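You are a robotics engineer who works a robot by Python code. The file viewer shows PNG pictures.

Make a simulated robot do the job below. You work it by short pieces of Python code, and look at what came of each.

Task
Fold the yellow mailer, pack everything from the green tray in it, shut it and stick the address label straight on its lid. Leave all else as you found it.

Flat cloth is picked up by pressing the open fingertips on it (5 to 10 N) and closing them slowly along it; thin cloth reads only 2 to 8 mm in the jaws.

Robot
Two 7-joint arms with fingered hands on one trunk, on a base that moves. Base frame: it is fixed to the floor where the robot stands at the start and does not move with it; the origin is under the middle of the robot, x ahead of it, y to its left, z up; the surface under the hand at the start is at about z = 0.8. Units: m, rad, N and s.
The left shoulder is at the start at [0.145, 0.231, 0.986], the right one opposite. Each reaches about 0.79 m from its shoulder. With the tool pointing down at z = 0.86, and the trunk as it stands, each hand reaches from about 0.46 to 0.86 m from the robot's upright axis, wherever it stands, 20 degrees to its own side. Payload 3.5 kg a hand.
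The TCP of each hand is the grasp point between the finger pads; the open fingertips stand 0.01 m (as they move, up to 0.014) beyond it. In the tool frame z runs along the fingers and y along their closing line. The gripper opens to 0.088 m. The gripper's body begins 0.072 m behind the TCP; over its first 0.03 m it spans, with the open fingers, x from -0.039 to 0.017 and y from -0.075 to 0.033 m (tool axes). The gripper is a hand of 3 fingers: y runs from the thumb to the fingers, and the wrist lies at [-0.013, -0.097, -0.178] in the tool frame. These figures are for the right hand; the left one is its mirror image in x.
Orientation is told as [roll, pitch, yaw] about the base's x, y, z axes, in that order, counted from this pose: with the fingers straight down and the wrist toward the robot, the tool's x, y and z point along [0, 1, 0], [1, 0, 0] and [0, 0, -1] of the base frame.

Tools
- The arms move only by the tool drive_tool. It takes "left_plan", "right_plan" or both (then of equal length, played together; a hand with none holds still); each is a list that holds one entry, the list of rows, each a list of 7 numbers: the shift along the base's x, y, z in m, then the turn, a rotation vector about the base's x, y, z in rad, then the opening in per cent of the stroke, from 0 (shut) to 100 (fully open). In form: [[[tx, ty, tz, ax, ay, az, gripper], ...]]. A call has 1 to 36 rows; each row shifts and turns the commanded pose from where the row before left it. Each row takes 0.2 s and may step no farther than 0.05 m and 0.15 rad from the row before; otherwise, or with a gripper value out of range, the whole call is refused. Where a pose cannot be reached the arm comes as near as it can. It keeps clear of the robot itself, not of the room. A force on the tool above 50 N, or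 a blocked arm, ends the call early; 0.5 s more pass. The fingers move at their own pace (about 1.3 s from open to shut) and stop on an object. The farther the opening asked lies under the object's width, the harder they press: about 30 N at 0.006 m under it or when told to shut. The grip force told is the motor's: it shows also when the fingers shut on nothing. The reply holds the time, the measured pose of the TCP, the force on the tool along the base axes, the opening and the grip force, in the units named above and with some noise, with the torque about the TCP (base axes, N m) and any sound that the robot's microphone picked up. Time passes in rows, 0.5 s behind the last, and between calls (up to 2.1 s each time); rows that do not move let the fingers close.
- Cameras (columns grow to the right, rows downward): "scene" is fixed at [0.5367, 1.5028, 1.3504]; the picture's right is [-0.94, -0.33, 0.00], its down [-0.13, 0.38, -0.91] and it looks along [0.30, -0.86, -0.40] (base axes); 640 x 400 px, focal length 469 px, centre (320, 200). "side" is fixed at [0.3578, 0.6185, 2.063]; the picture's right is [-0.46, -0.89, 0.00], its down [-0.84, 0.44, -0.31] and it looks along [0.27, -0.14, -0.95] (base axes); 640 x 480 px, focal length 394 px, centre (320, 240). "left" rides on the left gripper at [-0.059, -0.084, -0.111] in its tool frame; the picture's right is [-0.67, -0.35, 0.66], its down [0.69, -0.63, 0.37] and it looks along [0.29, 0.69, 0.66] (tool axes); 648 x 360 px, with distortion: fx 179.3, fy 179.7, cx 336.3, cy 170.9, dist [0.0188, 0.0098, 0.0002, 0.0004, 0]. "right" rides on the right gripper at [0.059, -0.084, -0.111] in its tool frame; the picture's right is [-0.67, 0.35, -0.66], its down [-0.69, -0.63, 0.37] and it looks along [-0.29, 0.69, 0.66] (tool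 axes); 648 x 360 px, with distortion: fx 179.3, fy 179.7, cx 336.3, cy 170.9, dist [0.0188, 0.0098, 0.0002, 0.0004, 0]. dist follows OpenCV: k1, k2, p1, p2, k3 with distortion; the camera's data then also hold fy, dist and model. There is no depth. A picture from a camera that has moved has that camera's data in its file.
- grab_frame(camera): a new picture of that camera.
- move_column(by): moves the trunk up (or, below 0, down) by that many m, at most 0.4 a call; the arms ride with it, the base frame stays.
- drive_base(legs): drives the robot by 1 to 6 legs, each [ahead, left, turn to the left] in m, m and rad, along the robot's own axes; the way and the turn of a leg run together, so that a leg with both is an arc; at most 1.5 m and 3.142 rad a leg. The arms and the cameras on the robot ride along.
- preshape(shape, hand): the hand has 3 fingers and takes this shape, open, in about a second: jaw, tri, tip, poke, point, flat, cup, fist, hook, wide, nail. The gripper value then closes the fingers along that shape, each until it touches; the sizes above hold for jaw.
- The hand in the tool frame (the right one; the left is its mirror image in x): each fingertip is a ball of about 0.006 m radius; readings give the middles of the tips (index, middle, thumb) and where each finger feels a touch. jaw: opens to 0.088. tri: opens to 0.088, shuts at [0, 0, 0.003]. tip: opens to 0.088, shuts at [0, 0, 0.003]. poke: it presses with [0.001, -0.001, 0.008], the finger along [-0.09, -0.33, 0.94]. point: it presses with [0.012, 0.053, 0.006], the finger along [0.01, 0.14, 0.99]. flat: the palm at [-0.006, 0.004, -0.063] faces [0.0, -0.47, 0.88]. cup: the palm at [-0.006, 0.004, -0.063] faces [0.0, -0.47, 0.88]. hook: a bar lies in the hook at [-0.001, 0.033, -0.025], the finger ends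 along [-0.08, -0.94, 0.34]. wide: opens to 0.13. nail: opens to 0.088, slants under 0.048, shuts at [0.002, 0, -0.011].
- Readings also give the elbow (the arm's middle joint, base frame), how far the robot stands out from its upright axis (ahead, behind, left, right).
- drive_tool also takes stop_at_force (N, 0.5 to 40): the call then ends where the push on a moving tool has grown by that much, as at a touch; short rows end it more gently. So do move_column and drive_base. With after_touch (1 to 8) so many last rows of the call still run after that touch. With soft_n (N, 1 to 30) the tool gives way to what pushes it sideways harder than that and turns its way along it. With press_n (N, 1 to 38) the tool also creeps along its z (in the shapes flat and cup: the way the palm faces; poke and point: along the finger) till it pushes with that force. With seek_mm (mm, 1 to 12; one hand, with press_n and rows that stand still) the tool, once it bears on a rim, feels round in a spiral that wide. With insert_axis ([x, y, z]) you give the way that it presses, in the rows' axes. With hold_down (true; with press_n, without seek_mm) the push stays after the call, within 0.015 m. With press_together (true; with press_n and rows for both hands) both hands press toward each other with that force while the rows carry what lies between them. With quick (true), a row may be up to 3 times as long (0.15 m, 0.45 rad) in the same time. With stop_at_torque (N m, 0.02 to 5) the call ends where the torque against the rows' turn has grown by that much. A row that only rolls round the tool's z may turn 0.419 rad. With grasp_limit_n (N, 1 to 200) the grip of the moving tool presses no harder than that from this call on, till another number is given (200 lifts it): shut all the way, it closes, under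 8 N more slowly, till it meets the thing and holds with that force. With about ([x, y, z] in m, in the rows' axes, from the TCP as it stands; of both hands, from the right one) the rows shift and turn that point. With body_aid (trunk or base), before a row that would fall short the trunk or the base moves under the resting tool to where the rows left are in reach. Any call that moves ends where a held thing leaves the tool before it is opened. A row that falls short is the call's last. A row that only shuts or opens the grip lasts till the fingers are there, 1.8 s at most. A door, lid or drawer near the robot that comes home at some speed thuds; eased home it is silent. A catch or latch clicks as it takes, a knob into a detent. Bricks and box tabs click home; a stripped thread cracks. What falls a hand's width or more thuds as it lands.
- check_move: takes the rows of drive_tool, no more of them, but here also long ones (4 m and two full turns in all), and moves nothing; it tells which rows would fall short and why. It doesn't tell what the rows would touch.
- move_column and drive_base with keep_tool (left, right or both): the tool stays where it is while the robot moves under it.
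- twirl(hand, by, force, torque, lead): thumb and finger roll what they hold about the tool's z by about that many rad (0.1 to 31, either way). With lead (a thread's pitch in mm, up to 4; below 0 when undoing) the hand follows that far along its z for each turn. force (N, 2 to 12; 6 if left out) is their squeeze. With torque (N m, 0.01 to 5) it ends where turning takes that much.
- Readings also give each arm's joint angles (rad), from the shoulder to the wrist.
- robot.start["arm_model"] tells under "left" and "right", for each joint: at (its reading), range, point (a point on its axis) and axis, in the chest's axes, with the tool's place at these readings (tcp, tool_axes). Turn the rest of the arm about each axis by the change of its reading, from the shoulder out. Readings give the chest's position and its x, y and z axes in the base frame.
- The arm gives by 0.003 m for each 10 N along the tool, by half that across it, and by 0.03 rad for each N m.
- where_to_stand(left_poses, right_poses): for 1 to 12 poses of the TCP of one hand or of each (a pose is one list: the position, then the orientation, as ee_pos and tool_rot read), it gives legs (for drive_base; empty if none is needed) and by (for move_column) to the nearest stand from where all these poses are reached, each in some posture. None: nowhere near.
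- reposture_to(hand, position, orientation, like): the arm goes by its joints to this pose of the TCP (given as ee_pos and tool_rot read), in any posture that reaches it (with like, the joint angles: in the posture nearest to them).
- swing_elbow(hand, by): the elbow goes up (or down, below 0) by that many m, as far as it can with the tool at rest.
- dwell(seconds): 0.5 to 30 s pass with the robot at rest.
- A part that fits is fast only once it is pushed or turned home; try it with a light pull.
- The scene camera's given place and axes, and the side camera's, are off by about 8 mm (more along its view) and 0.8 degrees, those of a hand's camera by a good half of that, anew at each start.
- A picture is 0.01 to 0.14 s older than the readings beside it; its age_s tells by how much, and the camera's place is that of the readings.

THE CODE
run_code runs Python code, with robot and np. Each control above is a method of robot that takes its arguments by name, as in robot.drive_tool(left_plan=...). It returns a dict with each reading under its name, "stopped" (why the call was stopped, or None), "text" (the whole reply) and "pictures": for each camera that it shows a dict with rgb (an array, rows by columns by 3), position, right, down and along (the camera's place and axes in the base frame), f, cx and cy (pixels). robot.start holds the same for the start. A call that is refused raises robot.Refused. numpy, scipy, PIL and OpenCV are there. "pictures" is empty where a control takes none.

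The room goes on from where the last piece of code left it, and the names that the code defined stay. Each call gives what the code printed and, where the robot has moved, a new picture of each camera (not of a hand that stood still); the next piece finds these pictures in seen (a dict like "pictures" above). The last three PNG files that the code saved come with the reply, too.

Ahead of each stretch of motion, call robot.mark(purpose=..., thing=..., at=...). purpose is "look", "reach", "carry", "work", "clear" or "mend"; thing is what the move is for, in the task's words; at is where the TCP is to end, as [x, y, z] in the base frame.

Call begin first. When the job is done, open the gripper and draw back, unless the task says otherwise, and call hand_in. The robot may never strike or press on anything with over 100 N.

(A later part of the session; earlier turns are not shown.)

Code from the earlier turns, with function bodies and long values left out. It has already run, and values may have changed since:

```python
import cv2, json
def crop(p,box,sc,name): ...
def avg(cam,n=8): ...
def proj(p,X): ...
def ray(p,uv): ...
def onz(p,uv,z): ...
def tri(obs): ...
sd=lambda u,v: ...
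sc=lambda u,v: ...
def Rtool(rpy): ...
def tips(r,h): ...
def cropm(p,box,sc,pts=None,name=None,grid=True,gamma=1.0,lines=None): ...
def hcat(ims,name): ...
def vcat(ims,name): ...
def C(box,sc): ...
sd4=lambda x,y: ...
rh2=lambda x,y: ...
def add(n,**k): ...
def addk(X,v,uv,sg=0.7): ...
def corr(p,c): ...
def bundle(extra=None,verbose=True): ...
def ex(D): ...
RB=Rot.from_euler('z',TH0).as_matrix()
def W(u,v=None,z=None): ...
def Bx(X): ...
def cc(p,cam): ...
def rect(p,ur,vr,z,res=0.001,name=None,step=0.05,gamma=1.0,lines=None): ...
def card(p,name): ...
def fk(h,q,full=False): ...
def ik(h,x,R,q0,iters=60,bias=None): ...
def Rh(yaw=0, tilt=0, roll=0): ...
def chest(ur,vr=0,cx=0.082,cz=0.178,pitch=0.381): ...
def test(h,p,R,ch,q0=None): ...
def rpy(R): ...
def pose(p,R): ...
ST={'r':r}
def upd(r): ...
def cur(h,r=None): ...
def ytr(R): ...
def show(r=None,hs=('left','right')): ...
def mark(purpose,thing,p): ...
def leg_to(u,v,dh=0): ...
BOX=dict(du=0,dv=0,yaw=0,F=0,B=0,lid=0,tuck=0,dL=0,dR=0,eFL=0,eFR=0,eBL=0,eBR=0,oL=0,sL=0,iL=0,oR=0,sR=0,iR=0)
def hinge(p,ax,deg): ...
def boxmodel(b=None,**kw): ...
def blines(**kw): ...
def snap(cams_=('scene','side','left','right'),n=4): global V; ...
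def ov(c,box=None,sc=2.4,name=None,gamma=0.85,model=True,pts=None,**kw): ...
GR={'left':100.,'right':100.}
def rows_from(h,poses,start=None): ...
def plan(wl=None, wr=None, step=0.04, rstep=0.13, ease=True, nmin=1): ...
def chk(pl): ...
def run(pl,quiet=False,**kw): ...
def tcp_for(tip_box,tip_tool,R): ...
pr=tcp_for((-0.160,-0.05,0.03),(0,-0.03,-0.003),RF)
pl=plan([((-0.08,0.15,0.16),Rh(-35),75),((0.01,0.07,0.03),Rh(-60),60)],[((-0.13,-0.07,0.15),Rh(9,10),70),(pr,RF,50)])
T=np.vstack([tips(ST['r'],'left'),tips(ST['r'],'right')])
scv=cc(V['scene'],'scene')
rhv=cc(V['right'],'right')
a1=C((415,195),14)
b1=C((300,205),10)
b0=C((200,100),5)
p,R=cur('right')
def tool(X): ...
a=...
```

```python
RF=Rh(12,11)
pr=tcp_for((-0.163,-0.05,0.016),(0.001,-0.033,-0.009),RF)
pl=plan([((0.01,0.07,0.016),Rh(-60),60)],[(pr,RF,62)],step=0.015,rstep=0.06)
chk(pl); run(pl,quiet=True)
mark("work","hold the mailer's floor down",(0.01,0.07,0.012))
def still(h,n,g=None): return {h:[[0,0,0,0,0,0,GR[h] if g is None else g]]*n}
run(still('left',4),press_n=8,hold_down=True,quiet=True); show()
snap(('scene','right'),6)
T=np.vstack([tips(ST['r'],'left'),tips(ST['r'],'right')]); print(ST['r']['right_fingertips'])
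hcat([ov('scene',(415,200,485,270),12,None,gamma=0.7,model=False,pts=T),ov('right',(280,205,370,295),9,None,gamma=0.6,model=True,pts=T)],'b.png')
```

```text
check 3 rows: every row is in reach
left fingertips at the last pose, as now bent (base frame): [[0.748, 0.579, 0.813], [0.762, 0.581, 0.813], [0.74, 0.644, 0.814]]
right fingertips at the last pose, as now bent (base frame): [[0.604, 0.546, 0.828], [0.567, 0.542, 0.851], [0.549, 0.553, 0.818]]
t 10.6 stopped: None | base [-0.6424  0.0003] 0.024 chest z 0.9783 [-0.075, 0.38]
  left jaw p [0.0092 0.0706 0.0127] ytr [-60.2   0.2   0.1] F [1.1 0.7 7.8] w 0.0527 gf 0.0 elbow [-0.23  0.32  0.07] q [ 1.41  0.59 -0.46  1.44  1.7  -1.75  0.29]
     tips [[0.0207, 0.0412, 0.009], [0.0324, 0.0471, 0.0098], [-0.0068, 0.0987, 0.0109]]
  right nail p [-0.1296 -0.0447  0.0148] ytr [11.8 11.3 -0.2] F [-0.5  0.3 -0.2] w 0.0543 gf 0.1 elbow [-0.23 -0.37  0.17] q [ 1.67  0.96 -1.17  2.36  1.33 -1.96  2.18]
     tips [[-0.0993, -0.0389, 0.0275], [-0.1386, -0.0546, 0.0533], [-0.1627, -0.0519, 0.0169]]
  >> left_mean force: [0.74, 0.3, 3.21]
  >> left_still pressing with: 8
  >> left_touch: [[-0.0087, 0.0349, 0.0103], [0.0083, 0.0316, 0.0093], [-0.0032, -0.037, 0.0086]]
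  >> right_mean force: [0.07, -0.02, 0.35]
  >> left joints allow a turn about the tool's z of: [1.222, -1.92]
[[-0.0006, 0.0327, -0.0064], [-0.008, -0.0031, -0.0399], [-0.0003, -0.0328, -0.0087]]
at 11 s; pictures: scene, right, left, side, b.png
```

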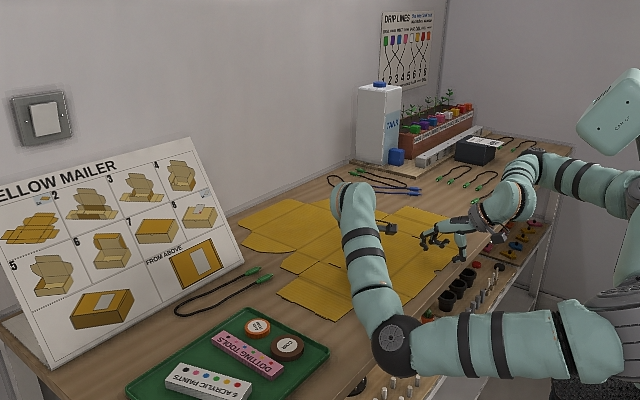

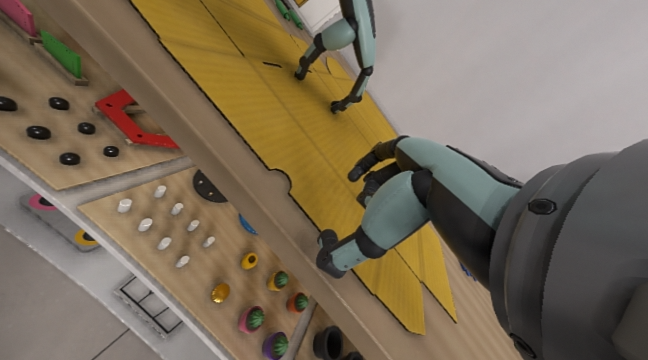

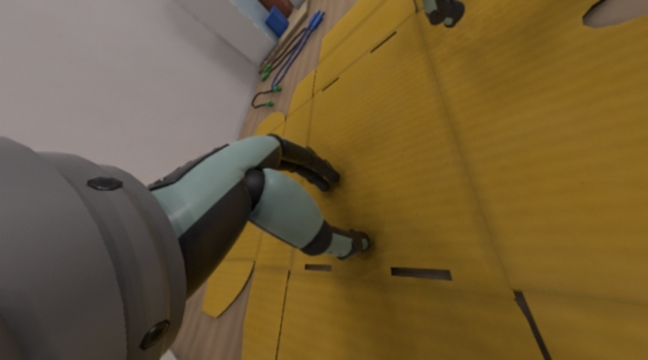

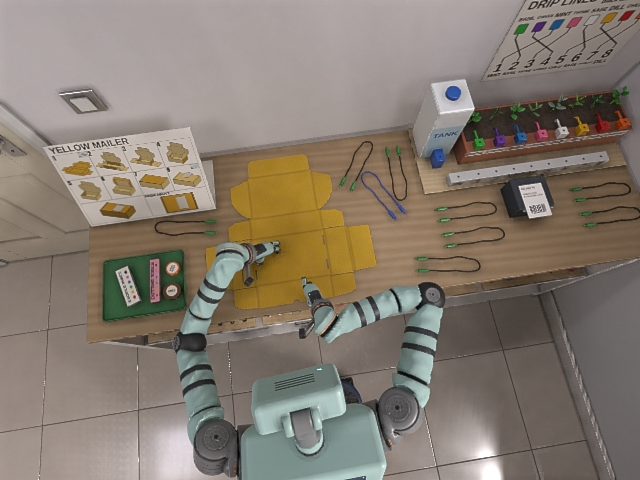

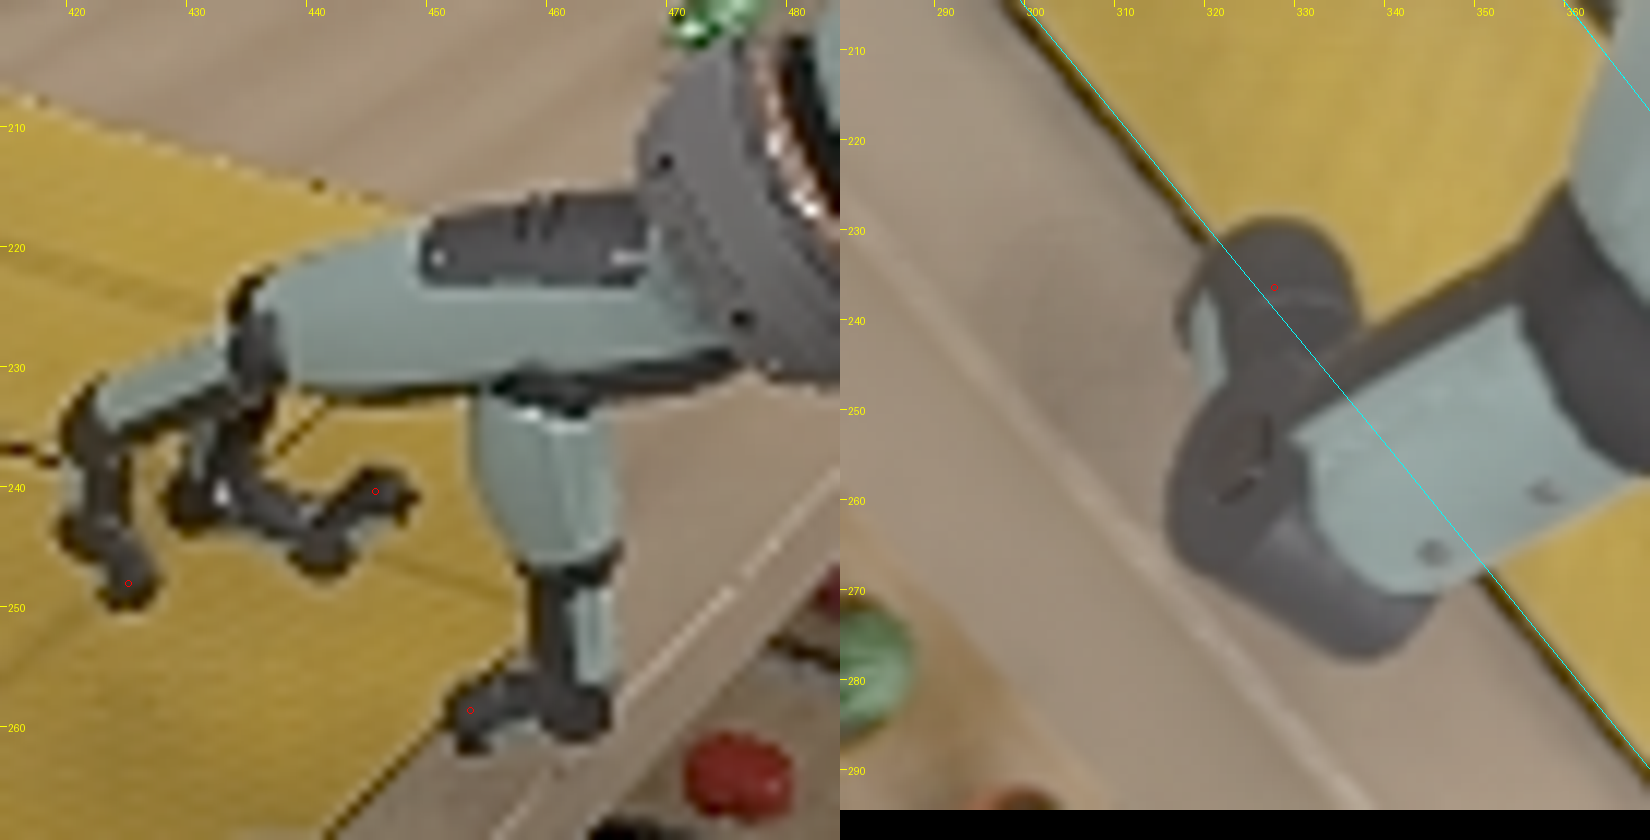

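```python
def rel(h,d,n,g=None,rv=(0,0,0)): return {h:[[*map(float,RB@np.array(d,float)/n),*map(float,RB@np.array(rv,float)/n),GR[h] if g is None else g]]*n}
def cat(*pls): return {h:sum([p[h] for p in pls],[]) for h in pls[0]}
mark("work","get the nail under the front wall",(-0.12,-0.045,0.006))
run(cat(rel('right',(0,0,-0.007),2)),quiet=True)
run(still('right',3),press_n=3)
r=run(rel('right',(0.009,0,0),6),press_n=3)
snap(('scene','right'),6)
T=np.vstack([tips(ST['r'],'left'),tips(ST['r'],'right')]); print(ST['r']['right_fingertips'])
hcat([ov('scene',(415,210,485,280),12,None,gamma=0.7,model=False,pts=T),ov('right',(280,195,370,285),9,None,gamma=0.6,model=True,pts=T)],'b.png')
```

```text
t 12.6 stopped: None | base [-0.6424  0.0003] 0.024 chest z 0.9782 [-0.075, 0.38]
  right nail p [-0.1318 -0.0431  0.0049] ytr [11.8 11.2 -0.2] F [ 0.1 -0.7  3.5] w 0.0546 gf 0.0 elbow [-0.23 -0.37  0.16] q [ 1.66  0.95 -1.18  2.36  1.31 -1.96  2.19]
     tips [[-0.1015, -0.0373, 0.0175], [-0.1408, -0.053, 0.0435], [-0.1659, -0.0515, 0.0063]]
  >> left_mean force: [1.34, 0.46, 8.91]
  >> left_still pressing with: 8
  >> left_touch: [[-0.0082, 0.0355, 0.0103], [0.0079, 0.0325, 0.0101], [-0.0035, -0.0368, 0.0099]]
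  >> right_mean force: [-0.23, 0.02, 1.42]
  >> right_touch: [-, -, [-0.0039, -0.0313, -0.0001]]
  >> right joints allow a turn about the tool's z of: [0.524, -5.585]
t 14.3 stopped: None | base [-0.6424  0.0003] 0.024 chest z 0.978 [-0.075, 0.38]
  right nail p [-0.1226 -0.0435  0.0067] ytr [11.7 11.2 -0.2] F [0.3 1.  1. ] w 0.0548 gf 0.0 elbow [-0.23 -0.37  0.16] q [ 1.65  0.95 -1.18  2.34  1.29 -1.93  2.15]
     tips [[-0.0923, -0.0378, 0.0193], [-0.1316, -0.0534, 0.0453], [-0.1567, -0.0497, 0.0069]]
  >> left_still pressing with: 8
  >> left_touch: [-, [0.0074, 0.0317, 0.009], [-0.0029, -0.0386, 0.0088]]
  >> right_touch: [-, -, [-0.0029, -0.0323, -0.0008]]
  >> right joints allow a turn about the tool's z of: [0.524, -5.585]
[[-0.0006, 0.0327, -0.0064], [-0.008, -0.0031, -0.0399], [0.0009, -0.0339, -0.0069]]
at 14 s; pictures: scene, right, side, b.png
```

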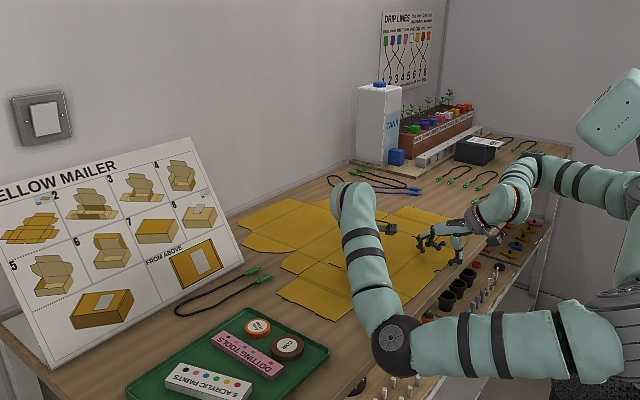

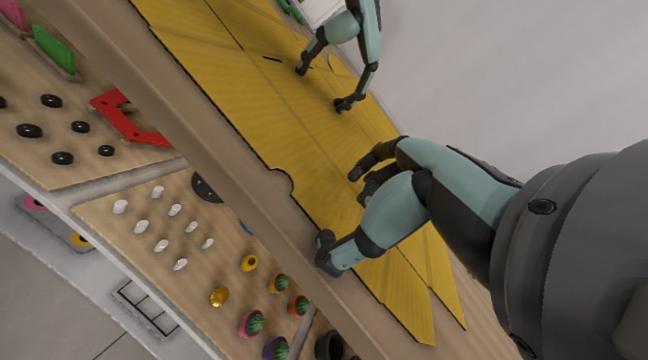

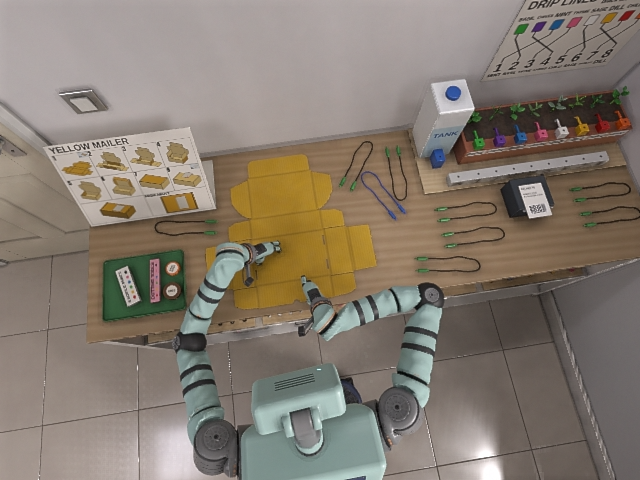

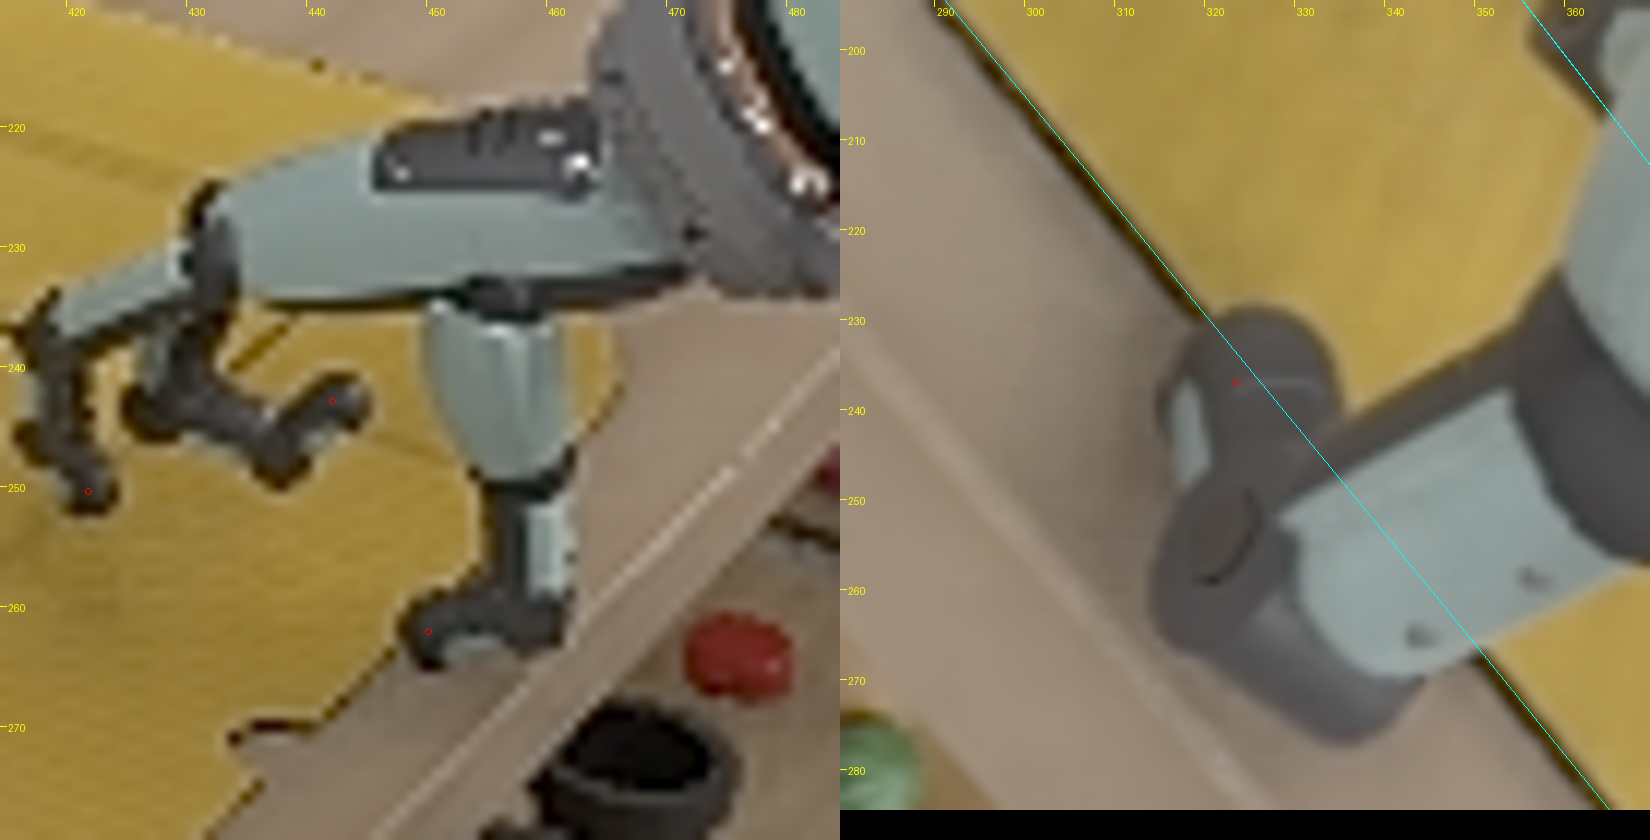

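```python
r=run(rel('right',(0.008,0,0),6),press_n=3)
def look_tip(box_s=(410,210,480,280),box_r=(280,195,370,285)):
    snap(('scene','right'),6)
    T=np.vstack([tips(ST['r'],'left'),tips(ST['r'],'right')]); print(ST['r']['right_fingertips'])
    hcat([ov('scene',box_s,840/(box_s[2]-box_s[0]),None,gamma=0.7,model=False,pts=T),ov('right',box_r,810/(box_r[2]-box_r[0]),None,gamma=0.6,model=True,pts=T)],'b.png')
look_tip()
```

```text
t 16.0 stopped: None | base [-0.6424  0.0003] 0.024 chest z 0.979 [-0.075, 0.38]
  right nail p [-0.115  -0.0437  0.0049] ytr [11.9 10.9  0. ] F [-4.5 -1.   2. ] w 0.0546 gf 0.2 elbow [-0.23 -0.37  0.15] q [ 1.65  0.95 -1.17  2.31  1.28 -1.9   2.12]
     tips [[-0.0846, -0.0379, 0.0174], [-0.1237, -0.0537, 0.0435], [-0.1505, -0.0511, 0.0055]]
  >> left_still pressing with: 8
  >> left_touch: [-, [0.0064, 0.0337, 0.0091], [-0.0031, -0.0361, 0.0095]]
  >> right_touch: [-, -, [-0.0022, -0.0328, -0.0013]]
  >> right joints allow a turn about the tool's z of: [0.524, -5.585]
[[-0.0006, 0.0327, -0.0064], [-0.008, -0.0031, -0.0399], [0.0001, -0.0355, -0.0075]]
at 16 s; pictures: scene, right, side, b.png
```

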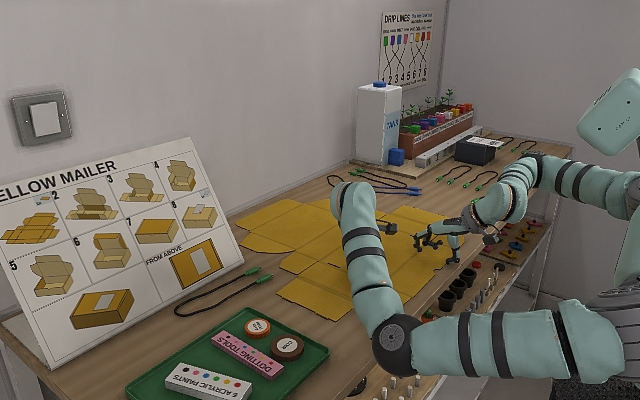

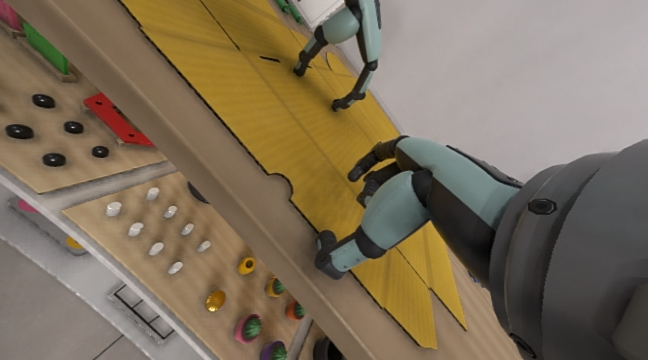

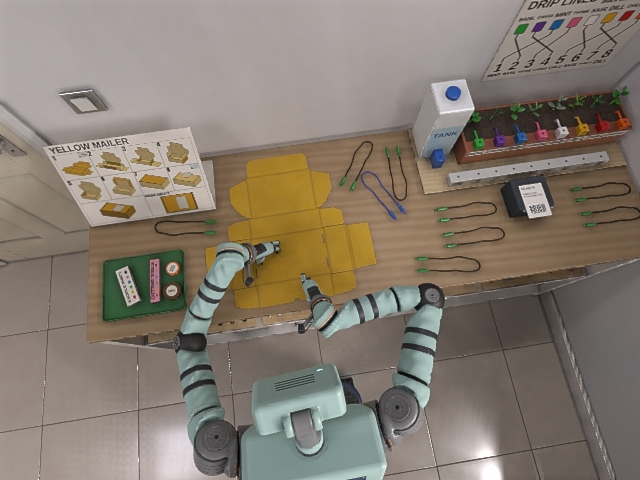

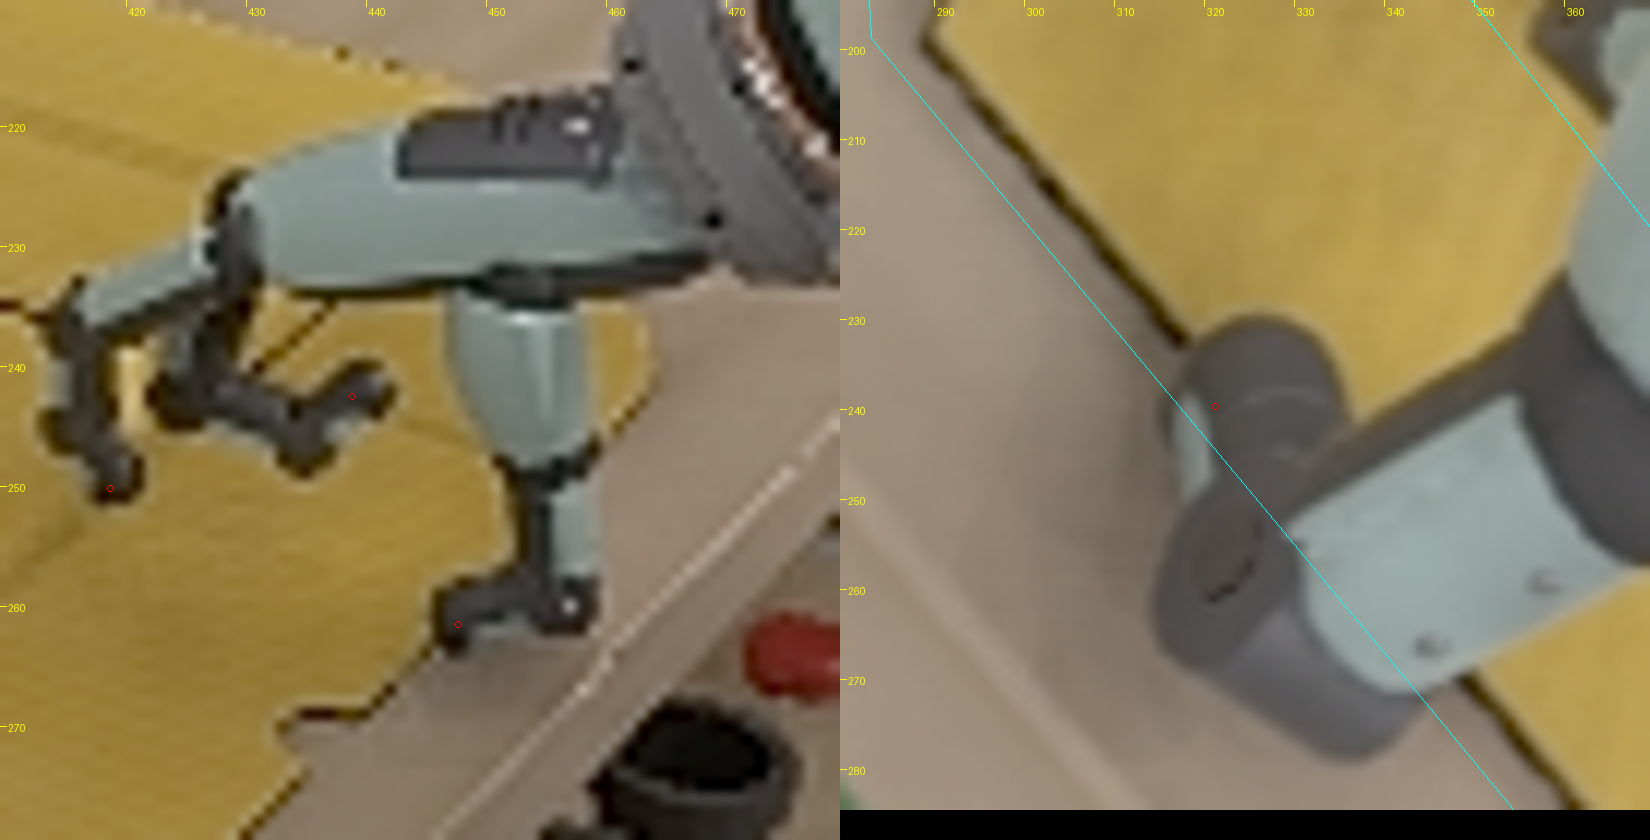

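```python
mark("work","raise the front wall",(-0.11,-0.044,0.025))
r=run(cat(rel('right',(0.0005,0,0.006),3),rel('right',(0.0025,0,0.012),4)))
look_tip((405,200,485,280),(250,165,370,285))
```

```text
t 17.9 stopped: None | base [-0.6424  0.0002] 0.024 chest z 0.9786 [-0.075, 0.38]
  right nail p [-0.111  -0.0423  0.0239] ytr [11.9 10.9  0. ] F [-0.3  0.1  0.3] w 0.0546 gf 0.1 elbow [-0.22 -0.37  0.17] q [ 1.68  0.96 -1.14  2.3   1.34 -1.9   2.1 ]
     tips [[-0.0807, -0.0365, 0.0364], [-0.1198, -0.0523, 0.0625], [-0.145, -0.0493, 0.0252]]
  >> left_still pressing with: 8
  >> left_touch: [-, [0.007, 0.0332, 0.0098], [-0.0035, -0.0376, 0.0101]]
  >> right joints allow a turn about the tool's z of: [0.524, -2.967]
[[-0.0006, 0.0327, -0.0064], [-0.008, -0.0031, -0.0399], [0.0002, -0.0338, -0.0079]]
at 18 s; pictures: scene, right, side, b.png
```

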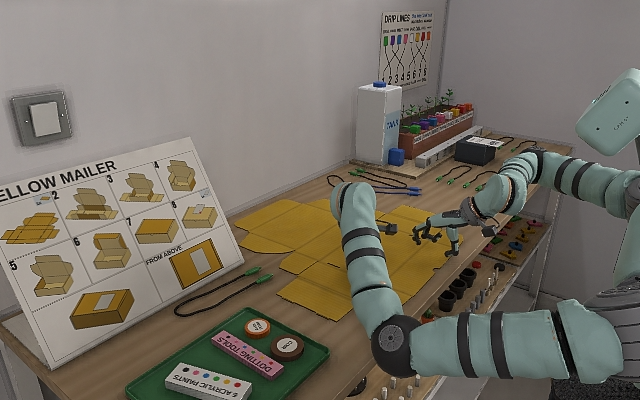

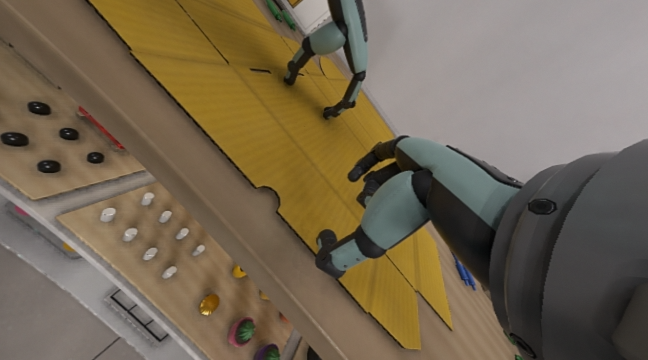

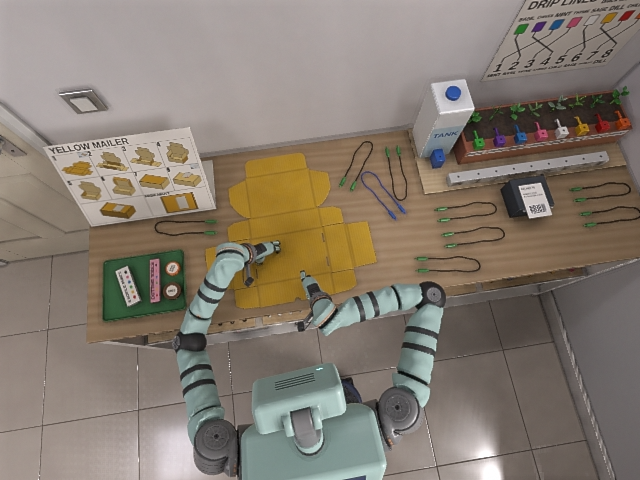

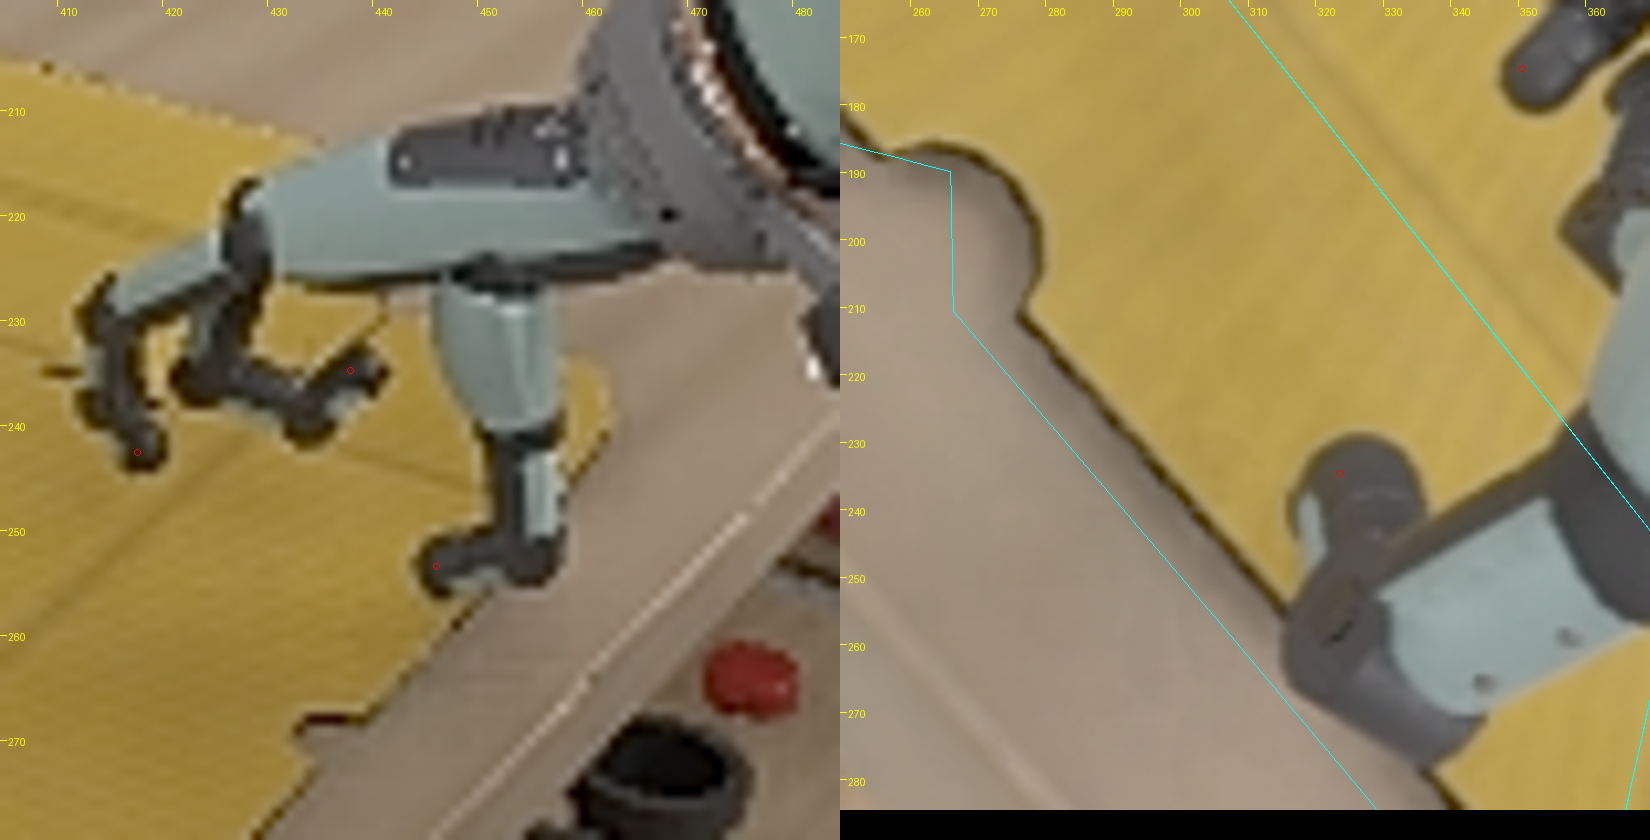

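```python
from scipy.optimize import minimize
def classes(rgb):
    hsv=cv2.cvtColor(cv2.GaussianBlur(rgb,(0,0),0.6),cv2.COLOR_RGB2HSV).astype(float); H,S,Vv=hsv[...,0]*2,hsv[...,1]/255,hsv[...,2]/255
    yel=np.clip((S-0.50)/0.16,0,1)*((H>33)&(H<56))
    rob=((H>90)&(H<200)&(S<0.4))|((S<0.22)&(Vv<0.47))|((Vv<0.2)&(S<0.45))
    rob=cv2.dilate(cv2.morphologyEx(rob.astype(np.uint8),cv2.MORPH_OPEN,np.ones((3,3),np.uint8)),np.ones((5,5),np.uint8))>0
    return yel,rob
def render(p,M,ss=2):
    h,w=p['rgb'].shape[:2]; m=np.zeros((h*ss,w*ss),np.uint8)
    for n,L in M.items():
        if n.startswith('slot'): continue
        L=W(L); Q=np.concatenate([np.linspace(L[i],L[i+1],5,endpoint=False) for i in range(len(L)-1)])
        d=Q-p['position']; z=d@p['along']
        ok=z>0.35*np.linalg.norm(d,axis=1)
        if ok.sum()<3: continue
        uv=(proj(p,Q[ok])+0.5)*ss-0.5
        cv2.fillPoly(m,[np.round(uv*16).astype(np.int32)],255,cv2.LINE_AA,4)
    return cv2.resize(m,(w,h),interpolation=cv2.INTER_AREA).astype(np.float32)/255
def fitbox(keys,cams_=('scene','side','left','right'),apply=True,wt=dict(scene=1.,side=2.,left=.3,right=.3)):
    dat=[]
    for c in cams_:
        p=cc(V[c],c); y,rob=classes(p['rgb']); m=render(p,boxmodel())
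        roi=cv2.dilate((m>0.5).astype(np.uint8),np.ones((31,31),np.uint8))>0
        dat.append((c,p,y,(~rob&roi).astype(np.float32)))
    sc_=np.array([0.003 if k in('du','dv') else (1 if k=='yaw' else 4) for k in keys]); x0=np.array([BOX[k] for k in keys],float)
    def f(x):
        M=boxmodel(**dict(zip(keys,x0+x*sc_))); return sum(wt[c]*(np.abs(render(p,M)-y)*w).sum() for c,p,y,w in dat)
    n=len(keys); r=minimize(f,np.zeros(n),method='Nelder-Mead',options=dict(initial_simplex=np.vstack([np.zeros(n),np.eye(n)]),xatol=0.03,fatol=0.5,maxfev=150*n))
    o=dict(zip(keys,(x0+r.x*sc_).round(4).tolist())); print('fit',o,'cost',round(f(np.zeros(n))),'->',round(r.fun))
    if apply: BOX.update(o)
    return o
import time; t0=time.time()
snap(); BOX.update(du=0.003,dv=0.0,yaw=3)
fitbox(['du','dv','yaw','F']); print(time.time()-t0)
ov('right',(0,0,480,360),3.2,'a.png'); ov('left',(200,0,648,360),3.2,'b.png'); ov('side',(190,140,400,330),6,'c.png')
```

```text
fit {'du': 0.0052, 'dv': -0.0001, 'yaw': 1.6689, 'F': 0.1157} cost 4514 -> 2572
13.383642196655273
at 18 s; pictures: a.png, b.png, c.png
```

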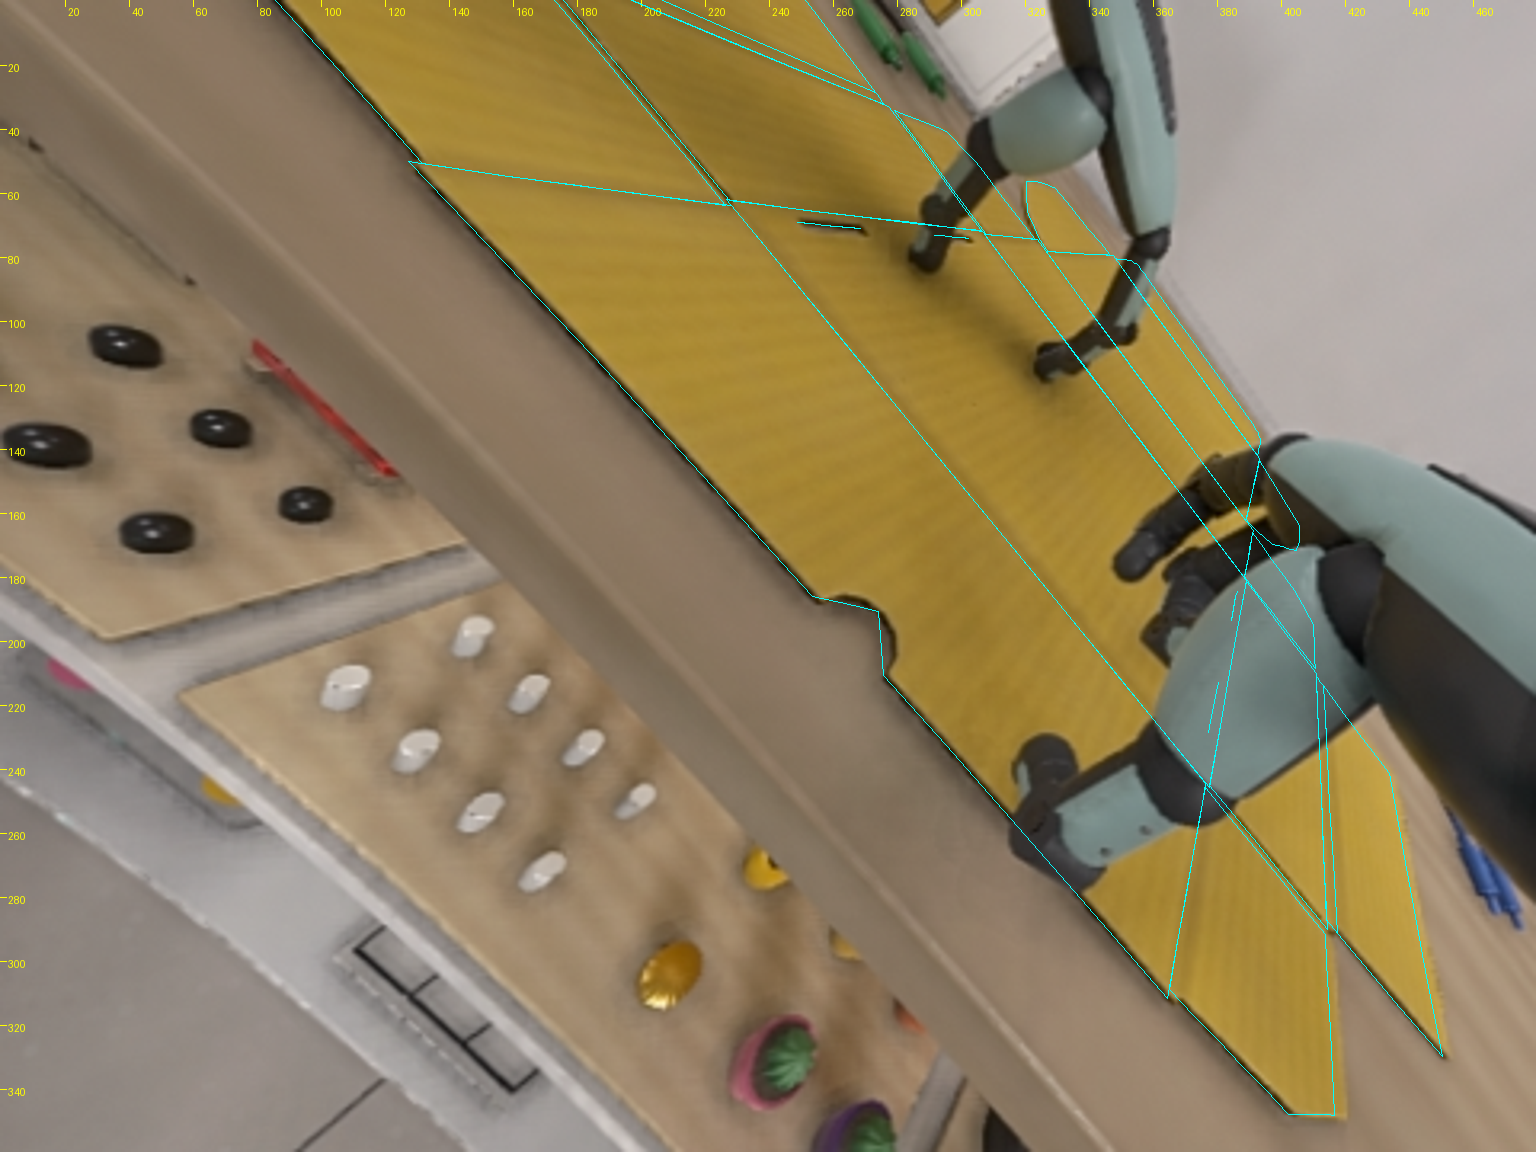

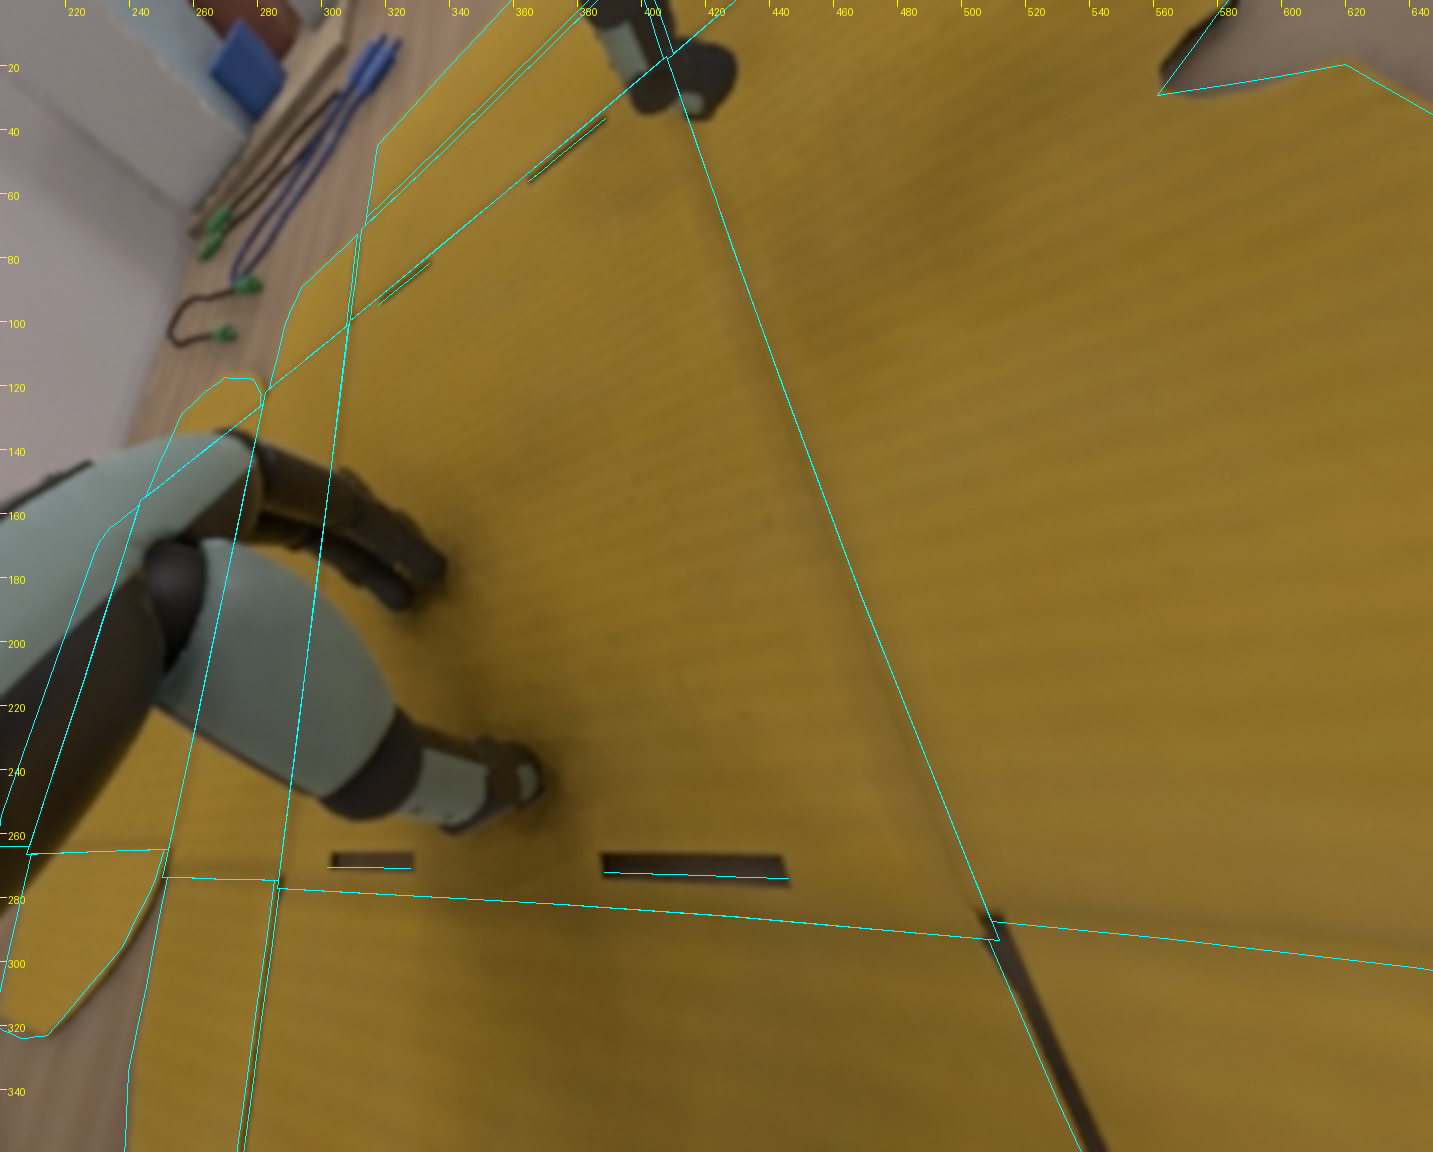

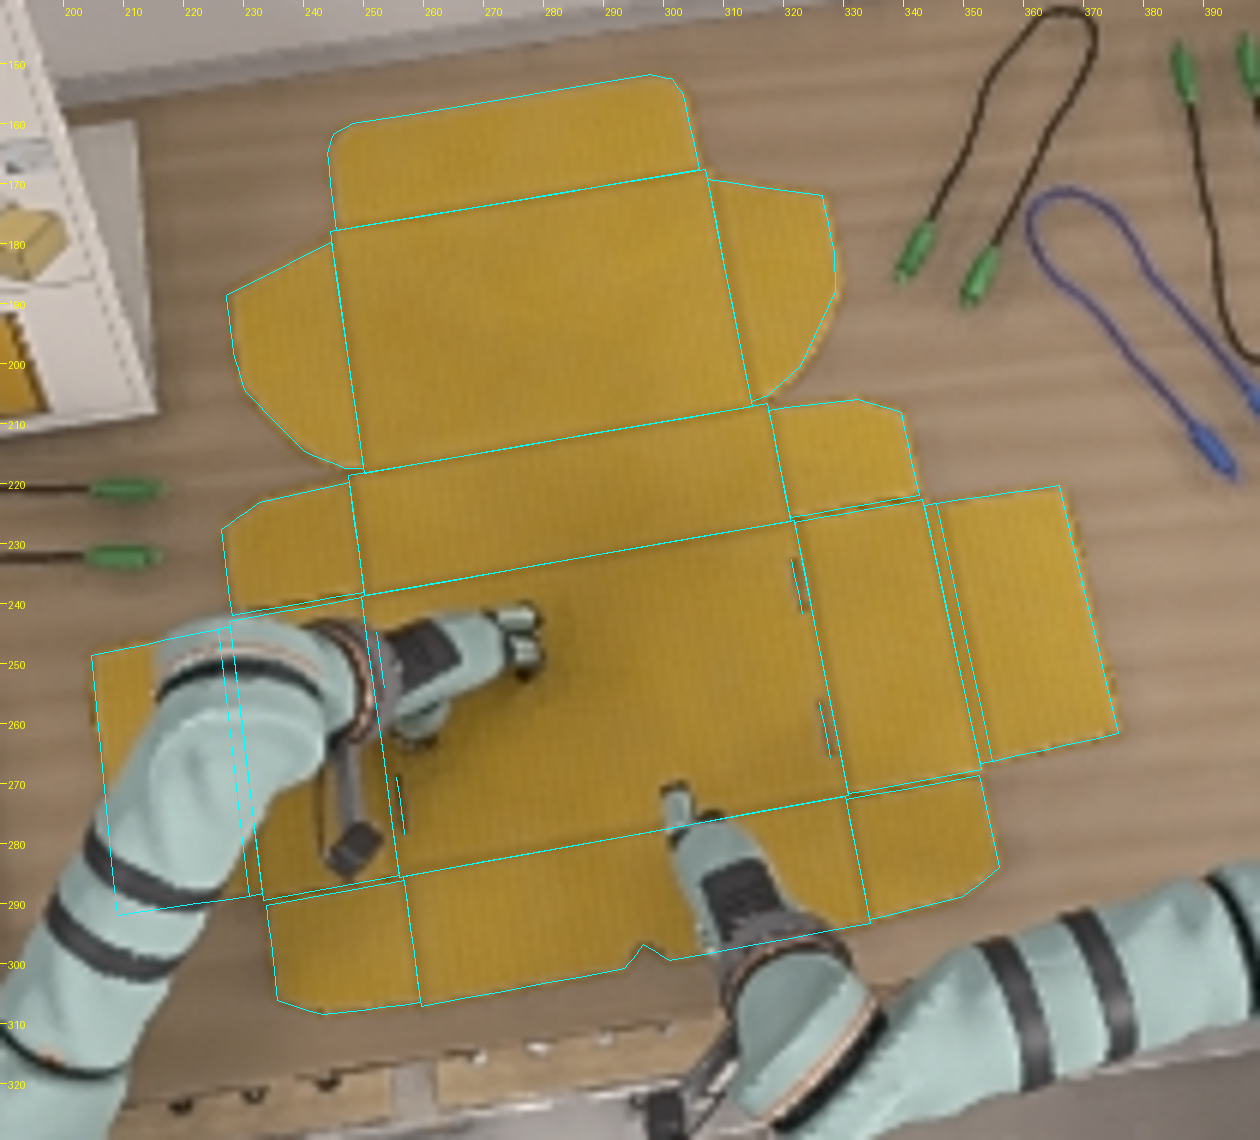

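```python
ZT=0.0025
def chest_now():
    r=ST['r']; return Bx(r['chest position'])+np.array([0.005,0,-0.002]),RB.T@np.array(r['chest axes']).T
def ikt(h,p,R,q0=None):
    q,e,pts=test(h,p,R,chest_now(),ST['r'][h+'_joint angles'] if q0 is None else q0); return q,e,pts
TH_T=np.array([0.0,-0.0332,-0.0082])
for v in(-0.06,-0.03,0.0,0.03):
  for yaw in(-10,0,10):
    R=Rh(yaw,17); p=tcp_for((-0.214,v,-0.009),TH_T,R); q,e,pts=ikt('right',p,R); print(v,yaw,round(e,4),q.round(2),pts[3].round(2))
```

```text
-0.06 -10 0.0809 [ 2.4   0.69 -1.97  2.49  1.58 -2.02  2.98] [-0.22 -0.25  0.32]
-0.06 0 0.0198 [ 1.74  0.84 -1.4   2.49  1.56 -2.54  2.98] [-0.2  -0.33  0.16]
-0.06 10 0.0359 [ 1.61  0.91 -1.28  2.49  1.28 -2.28  2.55] [-0.22 -0.36  0.13]
-0.03 -10 0.079 [ 2.55  0.53 -2.05  2.4   1.59 -1.81  2.98] [-0.24 -0.19  0.35]
-0.03 0 0.0202 [ 1.9   0.74 -1.52  2.46  1.59 -2.46  2.98] [-0.19 -0.29  0.19]
-0.03 10 0.0031 [ 1.69  0.79 -1.35  2.49  1.35 -2.33  2.65] [-0.2  -0.32  0.14]
0.0 -10 0.0691 [ 2.69  0.38 -2.09  2.3   1.61 -1.62  2.98] [-0.27 -0.14  0.38]
0.0 0 0.0282 [ 2.05  0.63 -1.61  2.37  1.6  -2.34  2.98] [-0.19 -0.25  0.22]
0.0 10 0.0 [ 1.75  0.68 -1.37  2.42  1.4  -2.37  2.71] [-0.19 -0.29  0.15]
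0.03 -10 0.0531 [ 2.79  0.25 -2.12  2.21  1.65 -1.46  2.98] [-0.29 -0.1   0.39]
0.03 0 0.028 [ 2.13  0.53 -1.65  2.28  1.62 -2.26  2.98] [-0.19 -0.21  0.24]
0.03 10 0.0001 [ 1.79  0.58 -1.38  2.33  1.43 -2.39  2.75] [-0.19 -0.26  0.15]
at 18 s; pictures: none, as the robot has not moved
```

```python
mark("work","slide the mailer to the table edge",(-0.06,0.07,0.012))
r=upd(robot.drive_base(legs=[leg_to(-0.7125,0.0,0.0)])); show()
snap(n=3); p,_=cur('left'); BOX.update(du=BOX['du']+p[0]-0.0092,dv=BOX['dv']+p[1]-0.0706,yaw=0.5)
fitbox(['du','dv','yaw'])
ov('side',(190,140,400,360),5,'c.png')
```

```text
t 19.3 stopped: None | base [-0.7111  0.005 ] -0.008 chest z 0.9782 [-0.075, 0.38]
  left jaw p [-0.0587  0.0543  0.0122] ytr [-61.5   0.1  -0.1] F [-2.   1.   8.1] w 0.0521 gf 0.1 elbow [-0.3   0.31  0.07] q [ 1.41  0.59 -0.47  1.44  1.7  -1.75  0.3 ]
     tips [[-0.0478, 0.0228, 0.0093], [-0.0356, 0.0323, 0.0094], [-0.0755, 0.0833, 0.0092]]
  right nail p [-0.1817 -0.0558  0.0231] ytr [10.6 10.9  0.1] F [-0.  -0.9  0. ] w 0.0546 gf 0.1 elbow [-0.31 -0.38  0.17] q [ 1.68  0.96 -1.14  2.3   1.34 -1.9   2.1 ]
     tips [[-0.1512, -0.0507, 0.0356], [-0.1906, -0.0656, 0.0617], [-0.2158, -0.0619, 0.0244]]
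  >> left_touch: [[-0.0082, 0.0349, 0.0098], [0.0083, 0.0306, 0.0096], [-0.0039, -0.0376, 0.0099]]
fit {'du': 0.0052, 'dv': -0.0003, 'yaw': 1.521} cost 39572 -> 1714
at 19 s; pictures: scene, right, left, side, c.png
```

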